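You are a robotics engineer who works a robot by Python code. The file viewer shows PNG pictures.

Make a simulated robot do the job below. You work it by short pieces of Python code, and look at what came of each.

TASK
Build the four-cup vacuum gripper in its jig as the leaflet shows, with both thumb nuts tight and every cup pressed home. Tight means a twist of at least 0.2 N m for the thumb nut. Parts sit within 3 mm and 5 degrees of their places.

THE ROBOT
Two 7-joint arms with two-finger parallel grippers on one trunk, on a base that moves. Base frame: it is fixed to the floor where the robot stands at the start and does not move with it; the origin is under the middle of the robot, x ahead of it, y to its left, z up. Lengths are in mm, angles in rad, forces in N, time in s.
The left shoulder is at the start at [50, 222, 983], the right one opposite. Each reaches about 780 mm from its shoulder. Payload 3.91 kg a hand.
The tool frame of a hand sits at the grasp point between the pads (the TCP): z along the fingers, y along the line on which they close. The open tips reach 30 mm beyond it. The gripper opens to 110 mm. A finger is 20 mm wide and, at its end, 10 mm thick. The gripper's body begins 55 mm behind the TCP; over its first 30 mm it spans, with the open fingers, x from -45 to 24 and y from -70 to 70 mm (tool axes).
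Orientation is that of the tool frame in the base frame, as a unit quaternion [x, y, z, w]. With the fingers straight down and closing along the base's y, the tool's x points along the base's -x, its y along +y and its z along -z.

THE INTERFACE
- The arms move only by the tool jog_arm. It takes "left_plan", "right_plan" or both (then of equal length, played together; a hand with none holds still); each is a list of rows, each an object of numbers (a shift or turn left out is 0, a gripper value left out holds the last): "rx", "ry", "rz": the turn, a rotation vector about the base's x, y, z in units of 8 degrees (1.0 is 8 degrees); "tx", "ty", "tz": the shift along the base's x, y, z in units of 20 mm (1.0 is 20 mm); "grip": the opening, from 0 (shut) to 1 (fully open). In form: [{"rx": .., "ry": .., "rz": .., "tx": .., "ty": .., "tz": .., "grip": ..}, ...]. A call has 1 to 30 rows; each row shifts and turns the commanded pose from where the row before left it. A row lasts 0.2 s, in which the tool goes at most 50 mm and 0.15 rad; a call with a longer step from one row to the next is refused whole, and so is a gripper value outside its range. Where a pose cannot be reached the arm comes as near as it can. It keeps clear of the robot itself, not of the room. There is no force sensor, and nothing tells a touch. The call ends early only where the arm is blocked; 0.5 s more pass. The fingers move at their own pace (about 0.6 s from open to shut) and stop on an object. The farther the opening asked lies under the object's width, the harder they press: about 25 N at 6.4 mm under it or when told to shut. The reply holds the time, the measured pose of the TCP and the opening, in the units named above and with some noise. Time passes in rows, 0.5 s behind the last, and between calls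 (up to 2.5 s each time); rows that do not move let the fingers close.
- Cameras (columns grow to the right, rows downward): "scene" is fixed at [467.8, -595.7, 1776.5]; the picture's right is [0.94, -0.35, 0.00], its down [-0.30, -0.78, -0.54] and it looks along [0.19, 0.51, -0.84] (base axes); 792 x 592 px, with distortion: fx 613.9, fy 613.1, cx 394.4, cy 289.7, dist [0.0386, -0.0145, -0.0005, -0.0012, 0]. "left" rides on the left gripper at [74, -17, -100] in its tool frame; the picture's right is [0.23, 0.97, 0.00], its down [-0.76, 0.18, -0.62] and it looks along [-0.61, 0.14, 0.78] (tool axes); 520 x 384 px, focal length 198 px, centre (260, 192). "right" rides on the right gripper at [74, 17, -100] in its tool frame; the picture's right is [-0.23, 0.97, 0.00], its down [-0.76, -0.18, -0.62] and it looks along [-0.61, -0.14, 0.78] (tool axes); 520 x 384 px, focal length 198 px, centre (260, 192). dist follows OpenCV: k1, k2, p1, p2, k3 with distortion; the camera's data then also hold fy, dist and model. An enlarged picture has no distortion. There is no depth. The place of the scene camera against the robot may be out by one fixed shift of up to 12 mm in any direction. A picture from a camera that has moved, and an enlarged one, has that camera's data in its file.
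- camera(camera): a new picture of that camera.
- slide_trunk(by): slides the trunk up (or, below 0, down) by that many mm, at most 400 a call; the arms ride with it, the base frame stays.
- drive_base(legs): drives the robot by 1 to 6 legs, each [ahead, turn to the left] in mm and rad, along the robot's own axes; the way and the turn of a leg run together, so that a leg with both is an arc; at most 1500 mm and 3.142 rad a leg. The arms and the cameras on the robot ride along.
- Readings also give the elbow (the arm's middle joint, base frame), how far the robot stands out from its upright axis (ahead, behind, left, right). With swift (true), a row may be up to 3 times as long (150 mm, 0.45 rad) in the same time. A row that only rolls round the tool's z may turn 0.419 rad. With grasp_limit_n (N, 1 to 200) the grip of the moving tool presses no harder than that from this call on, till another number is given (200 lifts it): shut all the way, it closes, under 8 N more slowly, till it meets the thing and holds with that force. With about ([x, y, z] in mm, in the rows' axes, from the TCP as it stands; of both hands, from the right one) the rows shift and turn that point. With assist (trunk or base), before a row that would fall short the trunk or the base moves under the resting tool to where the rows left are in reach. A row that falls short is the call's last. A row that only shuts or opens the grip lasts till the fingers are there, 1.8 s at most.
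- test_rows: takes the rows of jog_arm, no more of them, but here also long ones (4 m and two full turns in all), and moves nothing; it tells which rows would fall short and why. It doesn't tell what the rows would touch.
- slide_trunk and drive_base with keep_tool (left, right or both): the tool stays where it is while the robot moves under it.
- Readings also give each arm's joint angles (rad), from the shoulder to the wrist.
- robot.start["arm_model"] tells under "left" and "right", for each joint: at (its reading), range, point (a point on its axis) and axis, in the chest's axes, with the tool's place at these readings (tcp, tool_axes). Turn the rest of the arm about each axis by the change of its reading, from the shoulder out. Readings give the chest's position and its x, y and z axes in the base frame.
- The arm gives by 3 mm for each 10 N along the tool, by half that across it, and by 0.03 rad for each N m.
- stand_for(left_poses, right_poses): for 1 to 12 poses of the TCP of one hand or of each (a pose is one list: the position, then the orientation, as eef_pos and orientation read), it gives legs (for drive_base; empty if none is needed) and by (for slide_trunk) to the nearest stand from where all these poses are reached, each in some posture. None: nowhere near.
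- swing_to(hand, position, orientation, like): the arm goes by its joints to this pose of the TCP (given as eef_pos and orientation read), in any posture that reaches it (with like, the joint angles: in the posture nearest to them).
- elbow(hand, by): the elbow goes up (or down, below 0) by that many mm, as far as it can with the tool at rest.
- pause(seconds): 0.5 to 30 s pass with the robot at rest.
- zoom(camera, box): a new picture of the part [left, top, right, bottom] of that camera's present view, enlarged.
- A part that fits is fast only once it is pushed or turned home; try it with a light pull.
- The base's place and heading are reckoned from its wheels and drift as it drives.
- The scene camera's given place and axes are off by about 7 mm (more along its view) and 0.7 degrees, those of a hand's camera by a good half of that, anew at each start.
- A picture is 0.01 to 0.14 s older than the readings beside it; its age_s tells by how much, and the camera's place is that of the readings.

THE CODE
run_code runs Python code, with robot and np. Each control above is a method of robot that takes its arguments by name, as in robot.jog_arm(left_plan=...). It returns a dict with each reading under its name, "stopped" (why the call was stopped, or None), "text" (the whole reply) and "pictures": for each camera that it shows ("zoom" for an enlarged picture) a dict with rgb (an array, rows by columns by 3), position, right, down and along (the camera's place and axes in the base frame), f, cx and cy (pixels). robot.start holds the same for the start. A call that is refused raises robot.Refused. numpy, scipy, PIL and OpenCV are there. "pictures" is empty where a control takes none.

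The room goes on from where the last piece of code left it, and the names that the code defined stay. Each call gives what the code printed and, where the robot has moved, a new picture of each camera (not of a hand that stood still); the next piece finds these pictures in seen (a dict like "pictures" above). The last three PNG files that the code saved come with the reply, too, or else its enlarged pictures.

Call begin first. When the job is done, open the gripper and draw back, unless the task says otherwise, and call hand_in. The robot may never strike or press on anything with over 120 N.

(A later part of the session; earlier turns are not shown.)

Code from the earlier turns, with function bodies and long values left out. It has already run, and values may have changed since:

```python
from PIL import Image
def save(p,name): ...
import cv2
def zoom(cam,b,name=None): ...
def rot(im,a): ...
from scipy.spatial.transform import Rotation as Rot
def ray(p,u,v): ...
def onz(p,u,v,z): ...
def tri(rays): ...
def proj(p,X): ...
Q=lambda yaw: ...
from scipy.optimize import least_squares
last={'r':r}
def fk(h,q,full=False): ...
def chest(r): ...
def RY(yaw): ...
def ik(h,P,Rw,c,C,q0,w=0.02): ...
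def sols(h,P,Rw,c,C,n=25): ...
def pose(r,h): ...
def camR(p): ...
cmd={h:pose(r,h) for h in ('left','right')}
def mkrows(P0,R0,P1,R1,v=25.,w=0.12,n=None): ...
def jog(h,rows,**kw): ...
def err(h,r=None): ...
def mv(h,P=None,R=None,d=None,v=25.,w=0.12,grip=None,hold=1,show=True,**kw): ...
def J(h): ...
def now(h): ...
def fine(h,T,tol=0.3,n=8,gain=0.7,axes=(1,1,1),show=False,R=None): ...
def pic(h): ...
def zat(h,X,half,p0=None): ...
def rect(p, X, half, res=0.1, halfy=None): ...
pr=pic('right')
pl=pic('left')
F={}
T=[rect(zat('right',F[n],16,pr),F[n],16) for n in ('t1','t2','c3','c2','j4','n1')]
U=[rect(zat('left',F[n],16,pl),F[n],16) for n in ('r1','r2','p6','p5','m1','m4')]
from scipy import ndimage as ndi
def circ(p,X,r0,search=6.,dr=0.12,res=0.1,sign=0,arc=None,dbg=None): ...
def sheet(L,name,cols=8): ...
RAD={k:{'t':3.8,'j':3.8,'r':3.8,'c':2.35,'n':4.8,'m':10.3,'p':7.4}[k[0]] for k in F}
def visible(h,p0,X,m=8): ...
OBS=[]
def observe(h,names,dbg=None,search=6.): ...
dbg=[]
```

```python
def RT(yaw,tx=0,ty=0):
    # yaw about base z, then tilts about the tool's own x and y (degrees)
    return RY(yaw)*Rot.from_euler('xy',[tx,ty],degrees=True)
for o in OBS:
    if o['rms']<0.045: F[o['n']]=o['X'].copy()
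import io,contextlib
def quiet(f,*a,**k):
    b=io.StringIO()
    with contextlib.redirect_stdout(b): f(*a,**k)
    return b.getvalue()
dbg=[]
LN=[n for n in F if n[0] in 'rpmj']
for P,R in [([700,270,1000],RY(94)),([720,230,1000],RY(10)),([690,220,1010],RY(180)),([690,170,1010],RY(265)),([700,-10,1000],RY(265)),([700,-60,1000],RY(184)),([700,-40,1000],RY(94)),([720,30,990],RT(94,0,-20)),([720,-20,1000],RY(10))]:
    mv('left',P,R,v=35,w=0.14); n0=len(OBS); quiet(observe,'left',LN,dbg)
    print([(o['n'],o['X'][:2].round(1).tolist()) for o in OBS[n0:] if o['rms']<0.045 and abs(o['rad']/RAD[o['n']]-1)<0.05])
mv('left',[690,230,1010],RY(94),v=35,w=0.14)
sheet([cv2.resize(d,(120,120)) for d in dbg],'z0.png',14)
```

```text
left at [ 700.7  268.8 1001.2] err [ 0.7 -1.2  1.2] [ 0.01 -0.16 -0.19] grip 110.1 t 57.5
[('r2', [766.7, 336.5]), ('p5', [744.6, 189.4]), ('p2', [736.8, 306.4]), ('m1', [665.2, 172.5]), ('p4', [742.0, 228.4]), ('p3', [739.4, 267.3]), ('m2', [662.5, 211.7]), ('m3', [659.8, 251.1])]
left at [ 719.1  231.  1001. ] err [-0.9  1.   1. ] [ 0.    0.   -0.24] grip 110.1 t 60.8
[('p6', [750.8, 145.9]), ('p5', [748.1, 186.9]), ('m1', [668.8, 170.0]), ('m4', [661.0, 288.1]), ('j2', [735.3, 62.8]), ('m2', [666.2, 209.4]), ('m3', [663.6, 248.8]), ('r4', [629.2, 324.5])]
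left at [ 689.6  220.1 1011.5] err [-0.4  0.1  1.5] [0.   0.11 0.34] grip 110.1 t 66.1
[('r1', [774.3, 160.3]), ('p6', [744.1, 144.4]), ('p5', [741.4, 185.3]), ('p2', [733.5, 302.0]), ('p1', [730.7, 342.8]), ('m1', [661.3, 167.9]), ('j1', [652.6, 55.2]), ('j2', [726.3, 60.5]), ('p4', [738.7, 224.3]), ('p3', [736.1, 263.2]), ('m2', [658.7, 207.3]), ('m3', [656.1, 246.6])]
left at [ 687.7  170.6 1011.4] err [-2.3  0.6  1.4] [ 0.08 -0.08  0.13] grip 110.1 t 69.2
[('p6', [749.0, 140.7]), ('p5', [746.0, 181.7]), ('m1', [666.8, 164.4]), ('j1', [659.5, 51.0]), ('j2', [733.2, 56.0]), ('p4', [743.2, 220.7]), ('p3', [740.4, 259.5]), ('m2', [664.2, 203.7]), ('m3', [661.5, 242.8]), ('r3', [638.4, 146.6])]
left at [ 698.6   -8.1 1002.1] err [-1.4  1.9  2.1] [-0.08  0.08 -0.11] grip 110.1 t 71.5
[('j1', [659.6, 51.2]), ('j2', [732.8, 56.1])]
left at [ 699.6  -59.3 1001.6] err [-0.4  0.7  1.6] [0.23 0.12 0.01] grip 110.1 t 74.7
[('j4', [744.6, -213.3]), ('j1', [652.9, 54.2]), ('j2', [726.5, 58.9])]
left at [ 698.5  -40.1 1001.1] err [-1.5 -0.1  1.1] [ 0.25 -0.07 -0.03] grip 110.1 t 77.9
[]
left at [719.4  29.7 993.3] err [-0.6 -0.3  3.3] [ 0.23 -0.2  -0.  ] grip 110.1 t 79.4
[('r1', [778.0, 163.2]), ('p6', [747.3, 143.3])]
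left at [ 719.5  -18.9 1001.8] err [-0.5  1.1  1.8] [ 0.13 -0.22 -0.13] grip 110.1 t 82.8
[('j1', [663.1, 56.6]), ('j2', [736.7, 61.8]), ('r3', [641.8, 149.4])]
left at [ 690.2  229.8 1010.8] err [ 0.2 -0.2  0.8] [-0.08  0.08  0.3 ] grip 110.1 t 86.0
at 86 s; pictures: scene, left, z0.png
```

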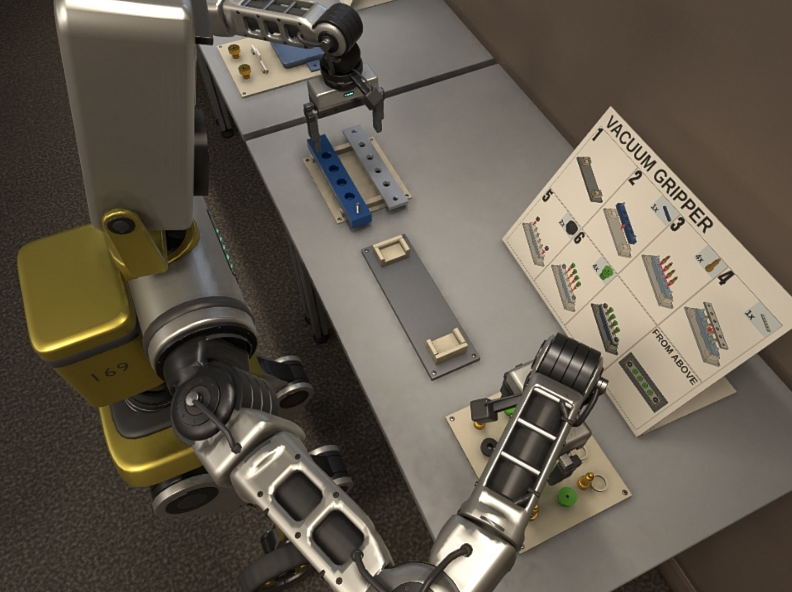

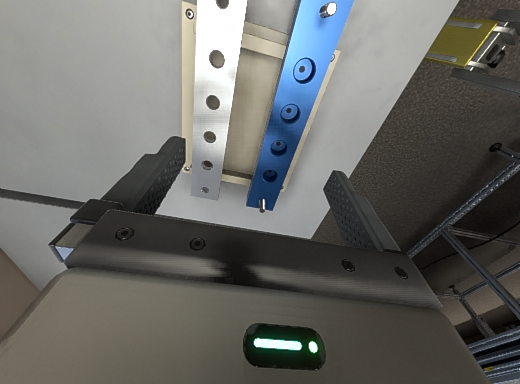

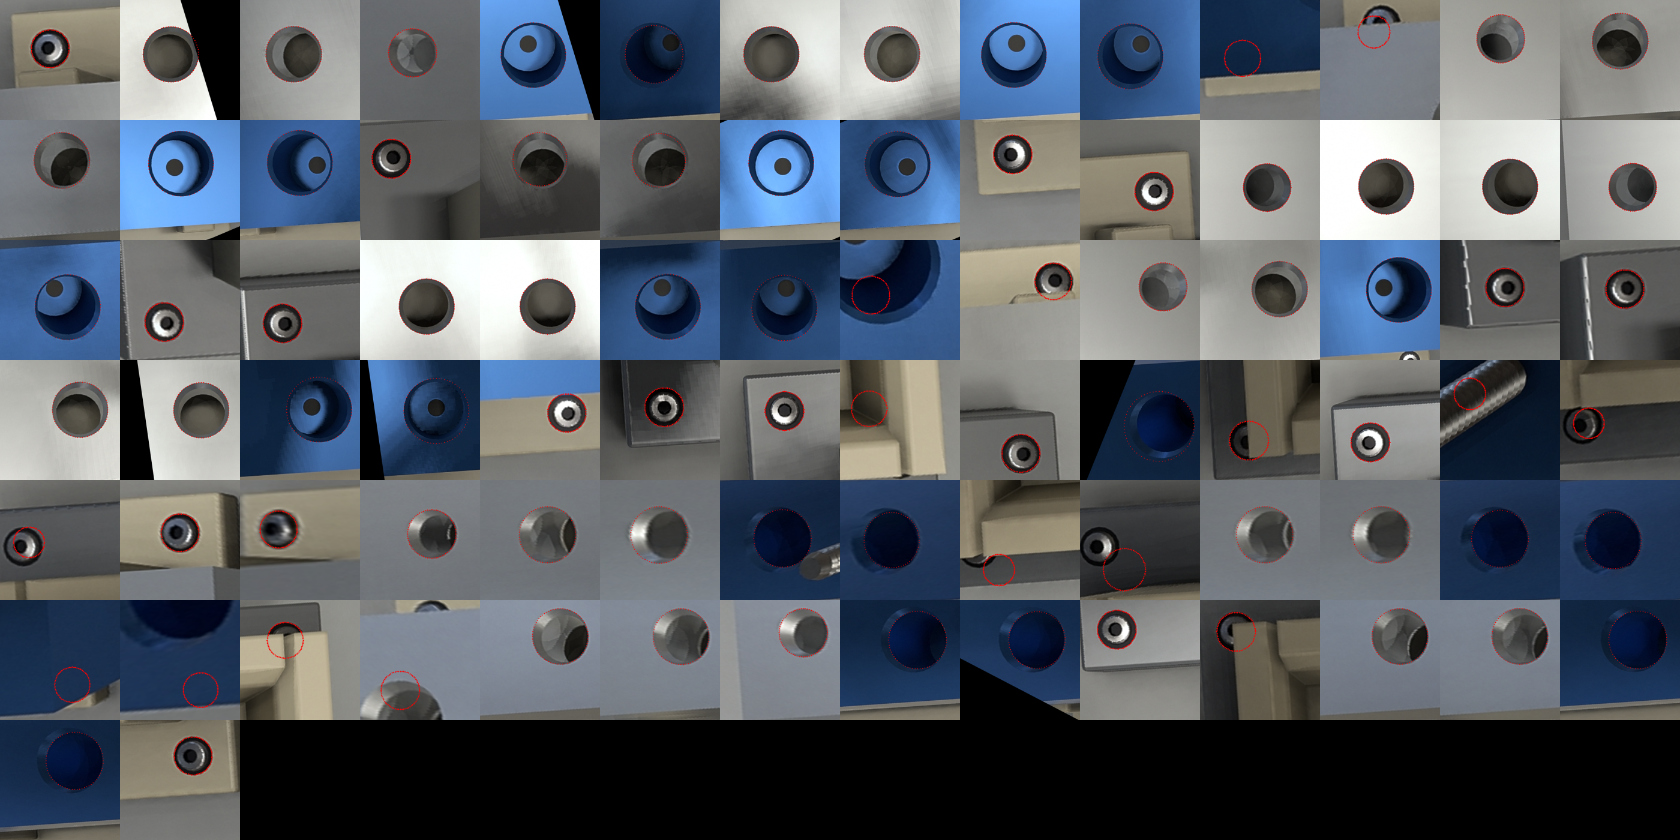

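```python
dbg=[]
RN=[n for n in F if n[0] in 'tcjn']
for P,R in [([780,-370,1000],RY(4)),([740,-400,1000],RY(94)),([700,-420,1010],RY(180)),([720,-250,1000],RY(180)),([720,-150,1000],RY(94)),([720,-90,1000],RY(4)),([715,-60,1000],RT(4,0,-15)),([720,-200,1000],RY(-75)),([750,-390,1000],RY(-85)),([740,-300,980],RY(4))]:
    mv('right',P,R,v=35,w=0.14); n0=len(OBS); quiet(observe,'right',RN,dbg,search=8.)
    print([(o['n'],o['X'][:2].round(1).tolist()) for o in OBS[n0:] if o['rms']<0.045 and abs(o['rad']/RAD[o['n']]-1)<0.05])
def bundle(obs,perview=0.0,hands=('left','right')):
    names=sorted({o['n'] for o in obs}); names=[n for n in names if sum(o['n']==n for o in obs)>=2]
    obs=[o for o in obs if o['n'] in names]
    vids=sorted({o['vid'] for o in obs})
    x0=np.r_[np.zeros(14),np.concatenate([F[n] for n in names]),np.zeros(6*len(vids) if perview else 0)]
    Rm=np.array([o['R'].as_matrix() for o in obs]); pos=np.array([o['pos'] for o in obs]); xy=np.array([o['xy'] for o in obs])
    hi=np.array([0 if o['h']=='left' else 1 for o in obs]); ni=np.array([names.index(o['n']) for o in obs]); vi=np.array([vids.index(o['vid']) for o in obs])
    def f(x,raw=False):
        cal=x[:14].reshape(2,7); Xs=x[14:14+3*len(names)].reshape(-1,3)
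        d=Xs[ni]-pos
        if perview:
            pv=x[14+3*len(names):].reshape(-1,6); d=d-pv[vi,:3]; d=Rot.from_rotvec(-pv[vi,3:]/1000).apply(d)
        dc=np.einsum('nji,nj->ni',Rm,d)-cal[hi,:3]
        dc=Rot.from_rotvec(-cal[hi,3:6]/1000).apply(dc)
        e=(dc[:,:2]/dc[:,2:]*(1+cal[hi,6:7]/1000)-xy)*dc[:,2:]
        if raw: return e
        out=[e.ravel()/0.08,cal[:,:3].ravel()/5,cal[:,3:6].ravel()/10,cal[:,6]/3]
        if perview: out+= [pv[:,:3].ravel()/perview,pv[:,3:].ravel()/(perview*2)]
        return np.concatenate(out)
    s=least_squares(f,x0,loss='soft_l1',f_scale=2.)
    e=f(s.x,True)
    return s.x[:14].reshape(2,7),dict(zip(names,s.x[14:14+3*len(names)].reshape(-1,3))),e,obs,(s.x[14+3*len(names):].reshape(-1,6) if perview else None)
good=[o for o in OBS if o['rms']<0.045 and abs(o['rad']/RAD[o['n']]-1)<0.05]
for pvw in (0,0.4):
    cal,XS,e,ob,pv=bundle(good,pvw); print(cal,'rms',np.sqrt((e**2).mean()),np.abs(e).max())
    print(XS)
print(pv)
```

```text
right at [ 780.3 -368.7 1001.5] err [0.3 1.3 1.5] [ 0.   -0.11 -0.22] grip 109.9 t 86.9
[('t1', [688.2, -499.2]), ('c4', [771.5, -465.4]), ('c3', [768.0, -416.4]), ('c2', [764.5, -367.5]), ('j4', [750.8, -212.6]), ('n2', [722.0, -414.0]), ('n1', [705.1, -361.8]), ('c1', [761.0, -318.5])]
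right at [ 740.5 -398.5  999.3] err [ 0.5  1.5 -0.7] [-0.08 -0.08  0.13] grip 109.9 t 90.1
[('t2', [670.5, -296.3]), ('t3', [857.1, -486.6]), ('c4', [768.9, -466.2]), ('c3', [765.4, -417.3]), ('c2', [762.0, -368.3]), ('n2', [719.2, -413.7]), ('c1', [758.5, -319.0])]
right at [ 701.7 -419.7 1011.9] err [1.7 0.3 1.9] [-0.   -0.   -0.11] grip 109.9 t 93.2
[('t1', [684.3, -503.7]), ('t2', [670.0, -301.0]), ('c4', [769.0, -470.3]), ('c3', [765.6, -421.2]), ('c2', [762.1, -372.2]), ('j3', [675.1, -221.6]), ('j4', [748.1, -216.9]), ('n1', [701.8, -365.6]), ('c1', [758.7, -323.2])]
right at [ 718.7 -250.4  999.5] err [-1.3 -0.4 -0.5] [ 0.    0.11 -0.34] grip 109.9 t 95.3
[('t1', [683.5, -503.3]), ('t2', [668.9, -300.6]), ('c3', [765.0, -418.5]), ('c2', [761.5, -369.5]), ('j3', [674.2, -219.7]), ('j4', [747.3, -214.7]), ('n2', [717.8, -417.4]), ('j2', [728.0, 55.3]), ('c1', [758.1, -320.5])]
right at [ 721.8 -150.2 1000.2] err [ 1.8 -0.2  0.2] [ 0.08 -0.08 -0.27] grip 109.9 t 98.4
[('j3', [675.8, -214.7]), ('j4', [748.1, -209.6])]
right at [ 721.7  -90.1 1000.8] err [ 1.7 -0.1  0.8] [ 0.11  0.   -0.33] grip 109.9 t 101.8
[('t2', [674.3, -295.3]), ('j3', [678.3, -213.6]), ('j1', [659.3, 55.3]), ('c1', [760.9, -313.9])]
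right at [715.7 -57.9 999.1] err [ 0.7  2.1 -0.9] [ 0.1  -0.41 -0.29] grip 109.9 t 103.1
[('j3', [680.4, -214.8])]
right at [ 720.6 -199.7  998.8] err [ 0.6  0.3 -1.2] [ 0.14  0.18 -0.14] grip 109.9 t 106.1
[('t2', [674.3, -301.5]), ('j3', [678.9, -219.0]), ('j4', [751.9, -213.9]), ('c1', [762.4, -320.1])]
right at [ 753.3 -389.2  997.5] err [ 3.3  0.8 -2.5] [-0.32 -0.01  0.11] grip 109.9 t 108.5
[('t1', [688.9, -505.4]), ('t2', [675.1, -302.5]), ('c4', [773.4, -470.2]), ('c3', [769.8, -420.9]), ('c2', [766.3, -371.7]), ('n1', [706.4, -366.5]), ('c1', [762.8, -322.8])]
right at [ 741.8 -299.4  979.7] err [ 1.8  0.6 -0.3] [ 0.02 -0.46  0.01] grip 109.9 t 111.8
[('t1', [689.2, -497.9]), ('t2', [675.1, -297.2]), ('t4', [847.9, -285.3]), ('c4', [771.6, -463.7]), ('c3', [768.2, -415.0]), ('c2', [764.9, -366.3]), ('j3', [679.3, -217.4]), ('n1', [706.1, -361.1]), ('c1', [761.5, -317.6])]
[[-0.96  0.76 -6.38  3.77  3.69  0.9  -6.38]
 [-1.3   5.09 -8.09  6.63 -2.63 -2.3   1.4 ]] rms 0.5396415289310922 1.751886789000626
{'c1': array([ 760.59, -319.72,  897.64]), 'c2': array([ 764.03, -369.51,  897.61]), 'c3': array([ 767.57, -419.37,  897.43]), 'c4': array([ 771.44, -469.48,  896.74]), 'j1': array([657.92,  55.76, 875.72]), 'j2': array([731.34,  60.64, 875.52]), 'j3': array([ 676.39, -217.88,  875.79]), 'j4': array([ 749.85, -212.4 ,  876.03]), 'm1': array([665.04, 167.13, 902.69]), 'm2': array([662.31, 207.45, 902.96]), 'm3': array([659.67, 247.56, 904.25]), 'n1': array([ 703.82, -363.68,  888.76]), 'n2': array([ 720.43, -416.15,  890.15]), 'p1': array([734.47, 347.46, 888.71]), 'p2': array([738.19, 303.41, 894.17]), 'p3': array([740.79, 264.9 , 888.63]), 'p4': array([743.39, 224.64, 888.12]), 'p5': array([746.76, 184.56, 888.99]), 'p6': array([748.96, 142.21, 889.39]), 'r1': array([779.79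, 159.4 , 867.04]), 'r3': array([636.74, 150.49, 869.05]), 't1': array([ 686.2 , -502.73,  873.03]), 't2': array([ 672.21, -299.15,  873.91]), 't3': array([ 858.74, -489.51,  875.19])}
[[-0.29 -1.54 -3.21  7.17  1.39 -1.24  0.56]
 [-1.54  1.9  -3.45  7.85 -2.91  0.76  0.32]] rms 0.017979491329763127 0.06473337849383623
{'c1': array([ 760.67, -319.86,  891.9 ]), 'c2': array([ 764.07, -369.63,  891.95]), 'c3': array([ 767.47, -419.4 ,  891.97]), 'c4': array([ 770.88, -469.18,  891.96]), 'j1': array([657.96,  55.45, 870.23]), 'j2': array([731.65,  60.53, 870.21]), 'j3': array([ 676.69, -217.6 ,  870.26]), 'j4': array([ 750.35, -212.56,  870.26]), 'm1': array([665.1 , 167.54, 900.  ]), 'm2': array([662.36, 207.44, 900.07]), 'm3': array([659.6 , 247.28, 900.11]), 'n1': array([ 703.65, -363.58,  883.95]), 'n2': array([ 720.5 , -416.23,  884.17]), 'p1': array([734.78, 346.07, 886.24]), 'p2': array([737.71, 304.35, 886.  ]), 'p3': array([740.48, 264.52, 885.99]), 'p4': array([743.26, 224.67, 885.98]), 'p5': array([746.05, 184.8 , 885.98]), 'p6': array([748.97, 142.91, 886.  ]), 'r1': array([779.82, 160.08, 863.98]), 'r3': array([636.33, 150.11, 864.22]), 't1': array([ 686.09, -502.04,  868.16]), 't2': array([ 672.23, -298.89,  868.22]), 't3': array([ 859.21, -490.14,  868.52])}
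[[ 0.22  0.04 -0.01  0.42 -0.17  0.73]
 [ 0.48  1.11 -0.03  0.27 -0.47 -0.67]
 [-0.66 -0.06 -0.17  0.02  0.43  0.41]
 [ 0.05 -0.1  -0.53 -0.01 -0.12  1.15]
 [ 0.39 -0.46  0.13 -0.35 -0.15  0.35]
 [-0.6  -0.14  0.34  0.01  0.52 -1.33]
 [-0.47 -0.24  0.18 -0.22  0.38 -0.1 ]
 [ 0.8  -0.27 -0.11 -0.33 -0.53 -0.06]
 [ 0.2   0.16  0.15  0.25 -0.12 -0.12]
 [-0.53  0.37  0.06  0.34  0.4   0.2 ]
 [ 1.02 -0.28  0.03  0.17 -0.71 -0.39]
 [-0.29 -0.31  0.18 -0.04  0.01 -0.66]
 [-0.64  0.19 -0.43  0.19  0.67  0.27]
 [ 0.52  0.07 -0.38 -0.13 -0.45 -0.44]
 [-0.06 -0.33  0.5  -0.27  0.03  0.16]
 [ 0.8  -0.19  0.14 -0.5  -0.51  0.41]
 [-0.35  0.39 -0.42  0.57  0.36 -0.13]
 [ 0.3  -0.07 -0.47  0.08 -0.44 -0.11]
 [-0.54  0.4   0.11  0.57  0.32 -0.41]
 [-0.28  0.15  0.8  -0.81  0.36  0.76]]
at 112 s; pictures: scene, right, 367_zoom.png, 368_zoom.png, 369_zoom.png
```

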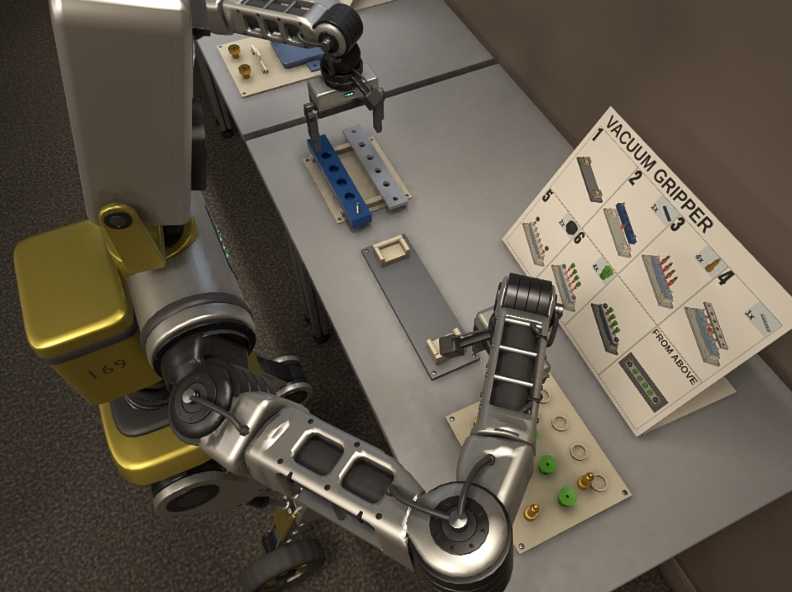

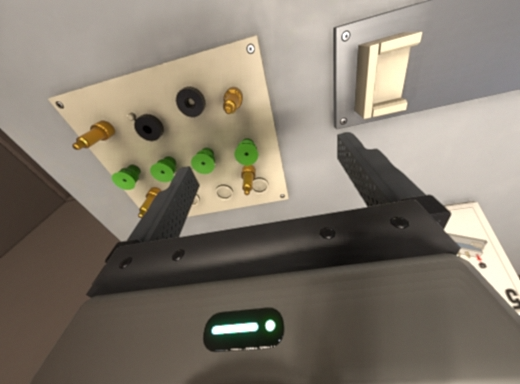

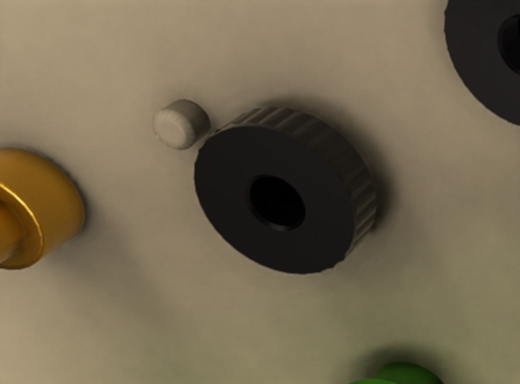

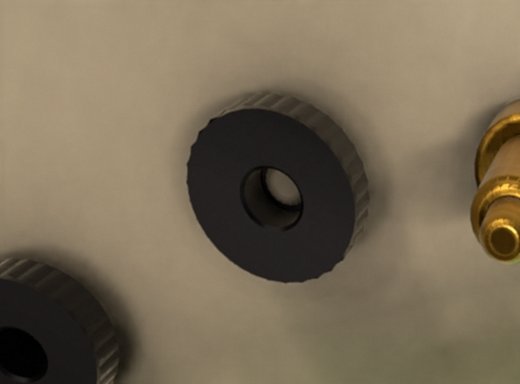

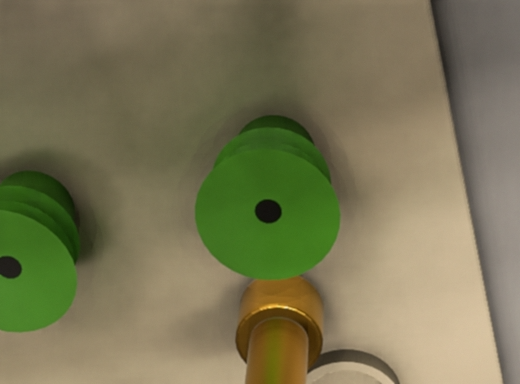

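```python
CAL={'left':cal[0].copy(),'right':cal[1].copy()}
MAP={k:v.copy() for k,v in XS.items()}
F.update({k:v.copy() for k,v in XS.items()})
F['m4']=MAP['m3']+(MAP['m3']-MAP['m1'])/2
F['t4']=MAP['t3']+MAP['t2']-MAP['t1']
F['r2']=np.array([767.9,333.0,864.]);F['r4']=np.array([624.3,323.3,864.])
MNT={}
for h in CAL:
    ts=[];Rs=[]
    for vid in sorted({o['vid'] for o in OBS if o['h']==h}):
        o=[o for o in OBS if o['vid']==vid][0]; P,R=o['tool']
        pos=o['pos']+o['R'].apply(CAL[h][:3]); Rc=o['R']*Rot.from_rotvec(CAL[h][3:6]/1000)
        ts.append(R.inv().apply(pos-P)); Rs.append(R.inv()*Rc)
    MNT[h]=(np.mean(ts,0),Rot.concatenate(Rs).mean())
    print(h,MNT[h][0],np.std(ts,0),MNT[h][1].as_matrix().T.round(4).tolist())
CORR={h:(np.zeros(3),Rot.identity()) for h in CAL}   # per-view correction (shift of camera, turn about camera)
def fix(p,h,corr=True):
    q=dict(p); R=camR(p)
    pos=np.array(p['position'])+R.apply(CAL[h][:3]); R=R*Rot.from_rotvec(CAL[h][3:6]/1000)
    if corr: pos=pos+CORR[h][0]; R=CORR[h][1]*R
    M=R.as_matrix(); q.update(position=pos,right=M[:,0],down=M[:,1],along=M[:,2]); return q
def toolof(p,h):
    R=camR(p)*MNT[h][1].inv(); return p['position']-R.apply(MNT[h][0]),R
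def intool(p,h):
    q=dict(p); M=MNT[h][1].as_matrix(); q.update(position=MNT[h][0],right=M[:,0],down=M[:,1],along=M[:,2]); return q
def draw(p,segs,col=(255,0,0),im=None,scale=2):
    if im is None: im=cv2.resize(p['rgb'],None,fx=scale,fy=scale,interpolation=cv2.INTER_CUBIC)
    for s in segs:
        uv=proj(p,np.array(s,float))*scale-0.5
        cv2.polylines(im,[np.round(uv*16).astype(np.int32)],False,col,1,cv2.LINE_AA,4)
    return im
mv('right',[740,-380,1010],RY(4))
out=[]
for h in ('left','right'):
    mv(h,grip=30,hold=5); w=last['r'][h+'_grip_width']/2
    p=intool(zoom(h,[180,110,340,228]),h)
    segs=[[[10,s*w,-20],[10,s*w,30],[-10,s*w,30],[-10,s*w,-20]] for s in (1,-1)]+[[[10,s*w,30],[10,s*(w+10),30]] for s in (1,-1)]
    out.append(draw(p,segs))
Image.fromarray(np.hstack(out)).save('z0.png')
```

```text
left [  75.78  -17.69 -101.96] [1.26 0.84 0.65] [[0.2303, 0.9731, 0.0], [-0.7659, 0.1812, -0.6169], [-0.6004, 0.142, 0.787]]
right [  75.03   15.51 -104.9 ] [1.39 1.11 0.85] [[-0.2298, 0.9732, 0.0019], [-0.7665, -0.1797, -0.6166], [-0.5998, -0.1431, 0.7872]]
right at [ 741.  -379.9 1009.5] err [ 1.   0.1 -0.5] [ 0.13 -0.45 -0.22] grip 109.9 t 113.6
left at [ 690.3  230.  1010.3] err [0.3 0.  0.3] [-0.08  0.08  0.13] grip 29.8 t 115.4
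right at [ 740.8 -379.4 1009.5] err [ 0.8  0.6 -0.5] [ 0.02 -0.46 -0.22] grip 30.1 t 117.2
at 117 s; pictures: scene, right, left
```

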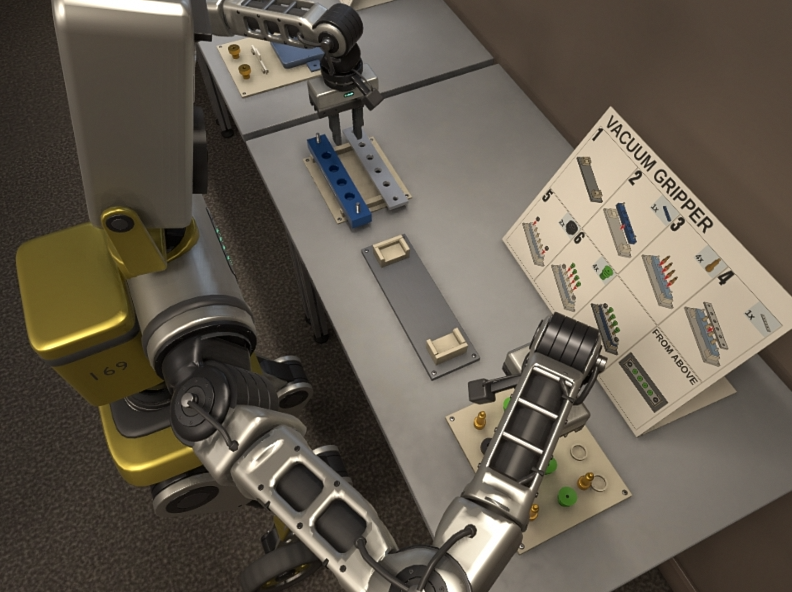

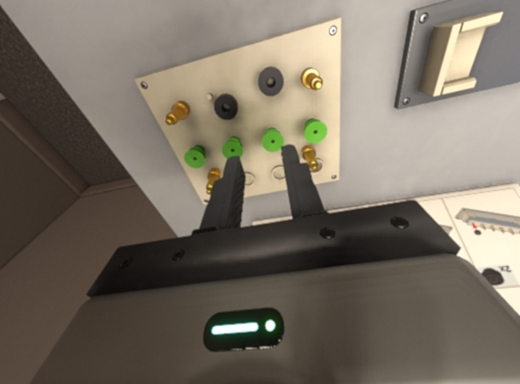

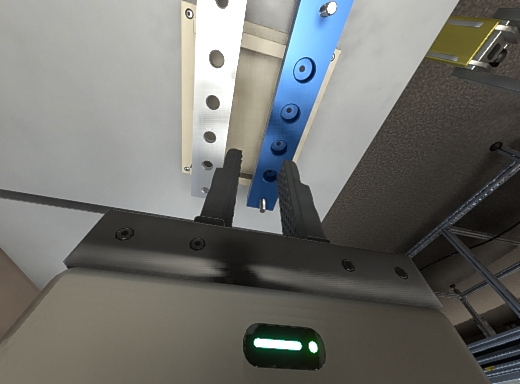

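View /workdir/runs/start0/z0.png

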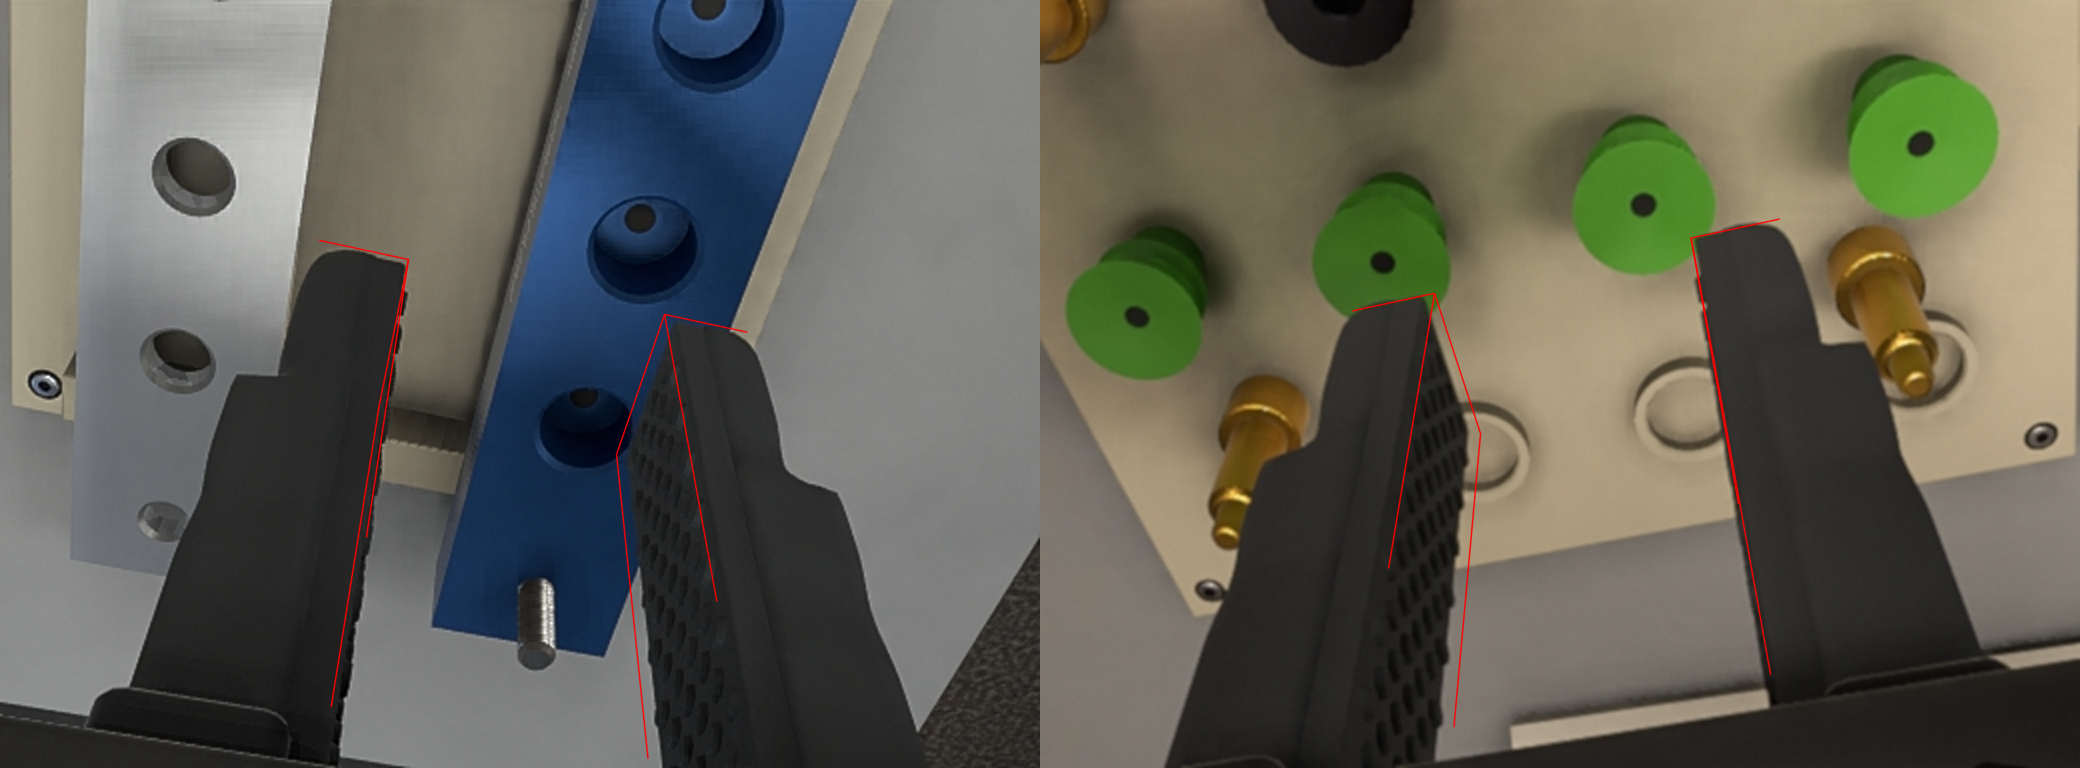

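```python
import itertools
cnt=itertools.count()
def show(im):
    n=f'v{next(cnt)}.png'; Image.fromarray(im['rgb'] if isinstance(im,dict) else im).save(n); return n
def zfix(h,X,half,p0=None,corr=True):
    p0=p0 or fix(pic(h),h,corr)
    return fix(zat(h,X,half,p0),h,corr)
def hidden(h,p0,X,w):
    """True if the line of sight passes a finger or the body"""
    Pt,Rt=toolof(p0,h); a=MNT[h][0]; b=Rt.inv().apply(np.array(X)-Pt)
    pts=a+(b-a)*np.linspace(0,1,150)[:,None]
    x,y,z=pts.T; m=3
    fing=(abs(x)<10+m)&(z<30+m)&(z>-55)&(abs(y)>w/2-m)&(abs(y)<w/2+np.where(z>14,10,19)+m)
    body=(x<26+m)&(x>-45)&(z<-55+m)&(z>-120)&(abs(y)<72)
    u,v=proj(p0,X)
    return bool(fing.any() or body.any() or not(8<u<512 and 8<v<376) or (np.array(X)-p0['position'])@p0['along']<20)
def localize(h,names=None,dbg=None,verbose=True,maxn=6,search=3.):
    p0=fix(pic(h),h,False); w=last['r'][h+'_grip_width']; L=[]
    cand=[n for n in (names or MAP) if not hidden(h,p0,MAP[n],w)]
    el=lambda n:(p0['position'][2]-MAP[n][2])/np.linalg.norm(p0['position']-MAP[n])
    cand=sorted([n for n in cand if el(n)>0.5],key=lambda n:-el(n))
    for n in cand:
        p=zfix(h,MAP[n],RAD[n]+5,p0,False)
        X,rad,sc,rms=circ(p,MAP[n],RAD[n],search=search,sign=1,dbg=dbg,dr=0.06)
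        if rms<0.05 and abs(rad/RAD[n]-1)<0.05 and sc>0.25: L.append((n,X))
        if len(L)>=maxn: break
    o=p0['position']
    def f(x):
        out=[x[:3]/0.6,x[3:]/1.0]
        for n,X in L:
            d=Rot.from_rotvec(x[3:]/1000).apply(X-o); oo=o+x[:3]
            out.append(((oo+d*(MAP[n][2]-oo[2])/d[2])-MAP[n])[:2]/0.05)
        return np.concatenate(out)
    s=least_squares(f,np.zeros(6),loss='soft_l1',f_scale=2.)
    CORR[h]=(s.x[:3],Rot.from_rotvec(s.x[3:]/1000))
    q=dict(p0); M=(CORR[h][1]*camR(p0)).as_matrix(); q.update(position=o+s.x[:3],right=M[:,0],down=M[:,1],along=M[:,2])
    P,R=toolof(q,h)
    if verbose: print(h,'loc',P,'-cmd',P-cmd[h][0],'rot',np.degrees((R*cmd[h][1].inv()).as_rotvec()),'| read-cmd',now(h)[0]-cmd[h][0],'| corr',s.x,[n for n,_ in L],'res',round(float(np.abs(s.fun[6:]).max()*0.05),2) if L else None)
    return P,R,q
mv('right',[750,-370,1000],RY(4),grip=110,hold=4)
for d in ([0,0,0],[0,0,-1],[0,0,-1],[0,0,-1],[0.5,0,0],[0.5,0,0],[0,0.5,0],[0,0.5,0],[0,0,-5],[0,0,-5],[-1,-1,0],[0,0,10]):
    mv('right',d=d,show=False,hold=2); localize('right',['t1','t2','c1','c2','c3','c4','j3','j4'])
```

```text
right at [ 751.2 -370.   999.1] err [ 1.2  0.  -0.9] [ 0.01 -0.23 -0.1 ] grip 109.8 t 118.3
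right loc [ 750.12 -368.5   999.34] -cmd [ 0.12  1.5  -0.66] rot [ 0.   -0.32 -0.09] | read-cmd [ 1.3  0.  -0.9] | corr [ 0.66  0.68 -0.26 -0.16  0.    1.35] ['t2', 'c2', 'c1', 'c3', 't1', 'c4'] res 0.03
right loc [ 750.09 -368.42  998.23] -cmd [ 0.09  1.58 -0.77] rot [-0.02 -0.31 -0.08] | read-cmd [ 0.1 -0.2 -1.4] | corr [ 0.74  0.39  0.54  0.36 -0.29 -0.4 ] ['t2', 'c2', 'c1', 'c3', 't1', 'c4'] res 0.02
right loc [ 750.15 -368.48  997.13] -cmd [ 0.15  1.52 -0.87] rot [-0.   -0.24 -0.08] | read-cmd [ 0.7  1.2 -0.2] | corr [ 0.4   0.78 -0.37  0.46 -0.53 -0.98] ['t2', 'c2', 'c1', 'c3', 't1', 'c4'] res 0.03
right loc [ 751.13 -368.97  995.99] -cmd [ 1.13  1.03 -1.01] rot [ 0.01 -0.2  -0.11] | read-cmd [ 1.   0.1 -0.5] | corr [ 0.47  0.2   0.15 -0.32 -0.99  0.75] ['t2', 'c2', 'c1', 'c3', 't1', 'c4'] res 0.03
right loc [ 751.15 -368.83  996.08] -cmd [ 0.65  1.17 -0.92] rot [ 0.   -0.22 -0.09] | read-cmd [ 0.5  0.3 -0.4] | corr [ 0.46  0.23  0.11 -0.34 -1.    0.75] ['t2', 'c2', 'c1', 'c3', 't1', 'c4'] res 0.03
right loc [ 752.03 -369.24  996.15] -cmd [ 1.03  0.76 -0.85] rot [ 0.04 -0.25 -0.08] | read-cmd [ 1.  -0.6 -0.9] | corr [ 1.18  0.36 -0.05 -0.76 -0.97 -0.72] ['t2', 'c2', 'c1', 'c3', 't1', 'c4'] res 0.03
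right loc [ 752.28 -368.23  996.09] -cmd [ 1.28  1.27 -0.91] rot [ 0.   -0.29 -0.1 ] | read-cmd [ 3.  -2.   0.4] | corr [-0.73  0.35 -0.57 -0.19  0.33  0.34] ['t2', 'c2', 'c1', 'c3', 't1', 'c4'] res 0.03
right loc [ 752.29 -368.19  996.06] -cmd [ 1.29  0.81 -0.94] rot [-0.   -0.28 -0.09] | read-cmd [ 3.  -2.4  0.4] | corr [-0.7   0.38 -0.59 -0.15  0.36  0.28] ['t2', 'c2', 'c1', 'c3', 't1', 'c4'] res 0.03
right loc [ 751.78 -367.92  991.09] -cmd [ 0.78  1.08 -0.91] rot [-0.04 -0.33 -0.11] | read-cmd [ 1.5 -0.2 -0.1] | corr [ 0.4  -0.64 -0.83 -0.58  0.05  1.19] ['t2', 'c2', 'c1', 'c3', 't1', 'j4'] res 0.03
right loc [ 751.89 -367.89  987.06] -cmd [0.89 1.11 0.06] rot [-0.01 -0.32 -0.08] | read-cmd [ 1.8  0.3 -0.3] | corr [ 0.01  0.29 -0.75 -0.21  0.19  0.27] ['t2', 'c2', 'c1', 'c3', 't1', 'c4'] res 0.03
right loc [ 750.67 -368.44  985.96] -cmd [ 0.67  1.56 -1.04] rot [-0.02 -0.26 -0.09] | read-cmd [ 0.9  0.  -0.1] | corr [ 0.4   0.46 -0.96  0.29 -0.78  1.58] ['t2', 'c2', 'c1', 'c3', 't1', 'c4'] res 0.04
right loc [ 750.26 -368.93  996.91] -cmd [ 0.26  1.07 -0.09] rot [ 0.04 -0.36 -0.07] | read-cmd [ 1.  -0.4 -0.3] | corr [ 0.7   0.25 -0.34 -0.91  0.2  -1.41] ['t2', 'c2', 'c1', 'c3', 't1', 'c4'] res 0.04
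at 127 s; pictures: scene, right, 471_zoom.png, 472_zoom.png, 473_zoom.png
```

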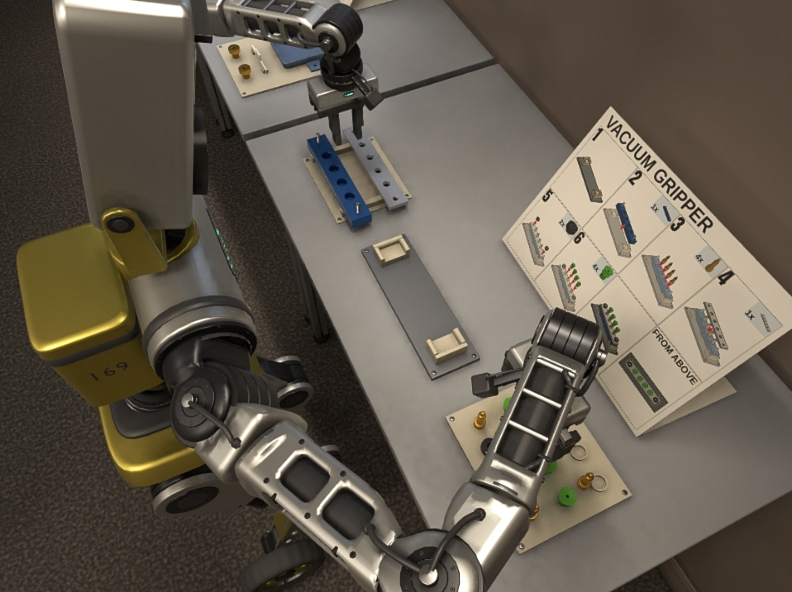

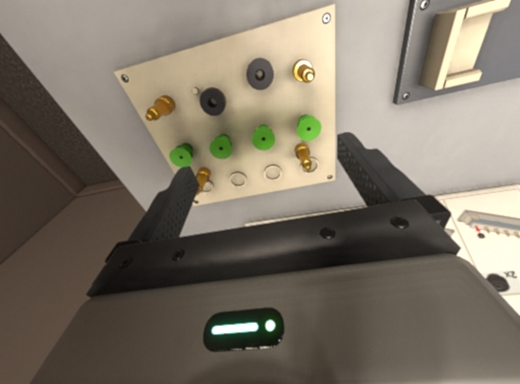

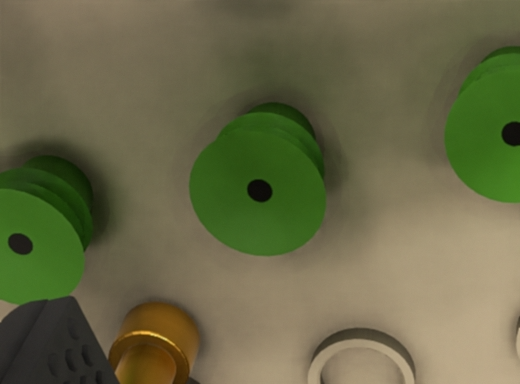

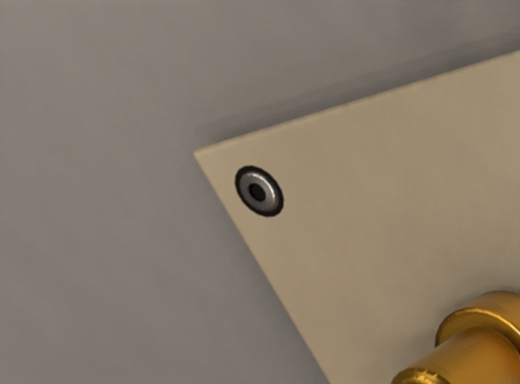

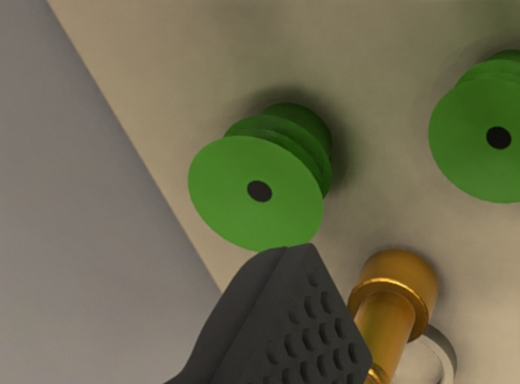

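```python
def side(p,X,w=18,z0=860,z1=925,res=0.1,grid=True):
    d=np.array(X[:2])-p['position'][:2]; d/=np.linalg.norm(d); e=np.array([d[1],-d[0]])
    s=np.arange(-w,w+1e-9,res); z=np.arange(z1,z0-1e-9,-res); ZZ,SS=np.meshgrid(z,s,indexing='ij')
    Pw=np.stack([X[0]+SS*e[0],X[1]+SS*e[1],ZZ],-1); uv=proj(p,Pw).astype(np.float32)-0.5
    im=np.ascontiguousarray(cv2.remap(p['rgb'],uv[...,0],uv[...,1],cv2.INTER_CUBIC))
    if grid:
        for zz in range(int(np.ceil(z0)),int(z1)+1):
            y=int(round((z1-zz)/res)); cv2.line(im,(0,y),(14 if zz%5==0 else 5,y),(255,0,0),1)
            if zz%5==0: cv2.putText(im,str(zz),(16,y+4),0,0.4,(255,0,0),1)
        for ss in range(-int(w),int(w)+1):
            x=int(round((ss+w)/res)); cv2.line(im,(x,0),(x,25 if ss==0 else 14 if ss%5==0 else 5),(255,0,0),1)
    return im
ST={'s1':np.array([707.,-323,916]),'s2':np.array([794.,-325,916]),'s3':np.array([808.,-457,916]),'s4':np.array([716.,-469,916])}
mv('right',[750,-395,1000],RY(4)); localize('right')
top=[rect(zfix('right',ST[n],14),ST[n],12) for n in ST]
mv('right',[660,-400,1000],RY(4))
mv('right',[660,-400,955],RT(4,0,-35)); print(last['r']['text'])
print(RT(4,0,-35).apply([0,0,1]))
show(np.hstack(top))
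```

```text
right at [ 750.7 -396.2  999.1] err [ 0.7 -1.2 -0.9] [ 0.12 -0.23 -0.1 ] grip 109.8 t 127.5
right loc [ 750.81 -394.05  999.16] -cmd [ 0.81  0.95 -0.84] rot [ 0.07 -0.24 -0.13] | read-cmd [ 0.7 -1.2 -0.9] | corr [-0.01  0.05 -0.32 -0.2  -0.07  0.27] ['n1', 'n2', 't2', 'c2', 'c3', 't1'] res 0.05
right at [ 661.7 -397.8  999.1] err [ 1.7  2.2 -0.9] [-0.1  -0.35 -0.1 ] grip 109.8 t 128.8
right at [ 662.5 -399.5  959.7] err [2.5 0.5 4.7] [-0.42  4.47 -0.11] grip 109.8 t 130.2
t: 130.2
left_eef_pos: [688.8, 230.0, 1011.2]
left_orientation: [0.732, -0.681, 0.0, 0.001]
left_grip_width: 29.8
left_joint angles: [1.792, 1.115, -1.6, 1.988, -1.412, 1.684, -0.686]
left_elbow: [480.7, 426.2, 1164.0]
right_eef_pos: [662.5, -399.5, 959.7]
right_orientation: [-0.033, 0.964, 0.008, 0.263]
right_grip_width: 109.8
right_joint angles: [2.112, 1.904, -2.068, 2.512, 1.162, -1.295, 0.667]
right_elbow: [336.3, -578.0, 1081.0]
right hand out of reach, approached as far as the arm can: row 6 (row 6: joint 4 at its end (1 is at the shoulder); short by 6.0 mm and 0.07 rad)
right joints allow a turn about the tool's z of: [2.618, -3.665]
trunk travel left (down, up): [-375.0, 107.0]
robot x, y, heading: [317.4, -67.8, 0.074]
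stands out: [448.0, 293.0, 543.0, 577.0]
chest position: [316.7, -67.9, 1132.2]
chest axes: [[0.9976, 0.0689, 0.0003], [-0.0689, 0.9976, 0.0], [-0.0003, 0.0, 1.0]]
[ 0.57  0.04 -0.82]
at 130 s; pictures: scene, right, v0.png
```

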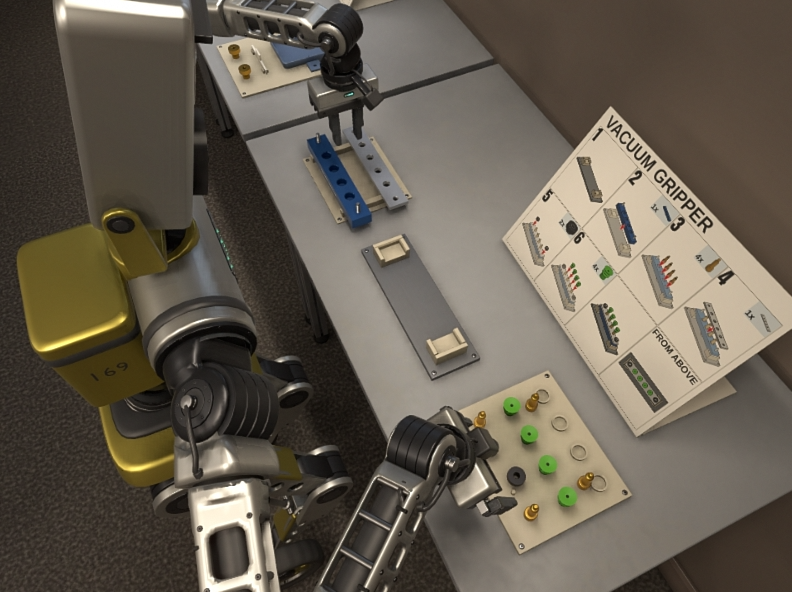

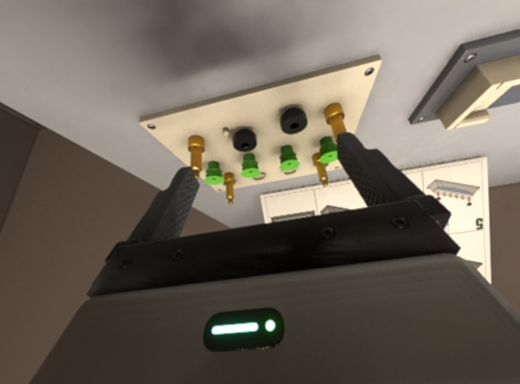

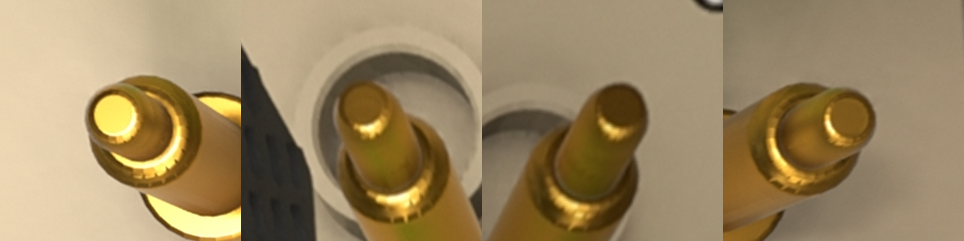

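```python
P,R,q=localize('right',['t1','t2','j3','j4'])
ST={'s1':np.array([707.3,-323.3,916]),'s2':np.array([794.5,-325.5,916]),'s3':np.array([808.5,-457.5,916]),'s4':np.array([716.5,-469.5,916])}
L=[];SIDE={}
for n,X in [('s4',ST['s4']),('s3',ST['s3']),('n1',MAP['n1']),('n2',MAP['n2']),('c2',MAP['c2'])]:
    p=zfix('right',[X[0],X[1],892],30); SIDE[n]=p; L.append(side(p,X,z1=930))
show(np.hstack(L))
```

```text
right loc [ 661.35 -398.4   960.02] -cmd [1.35 1.6  5.02] rot [-0.41  4.45 -0.18] | read-cmd [2.5 0.5 4.7] | corr [ 0.49  0.95 -0.11  0.96 -0.13 -0.05] ['t2', 't1', 'j3'] res 0.01
at 130 s; pictures: v1.png
```

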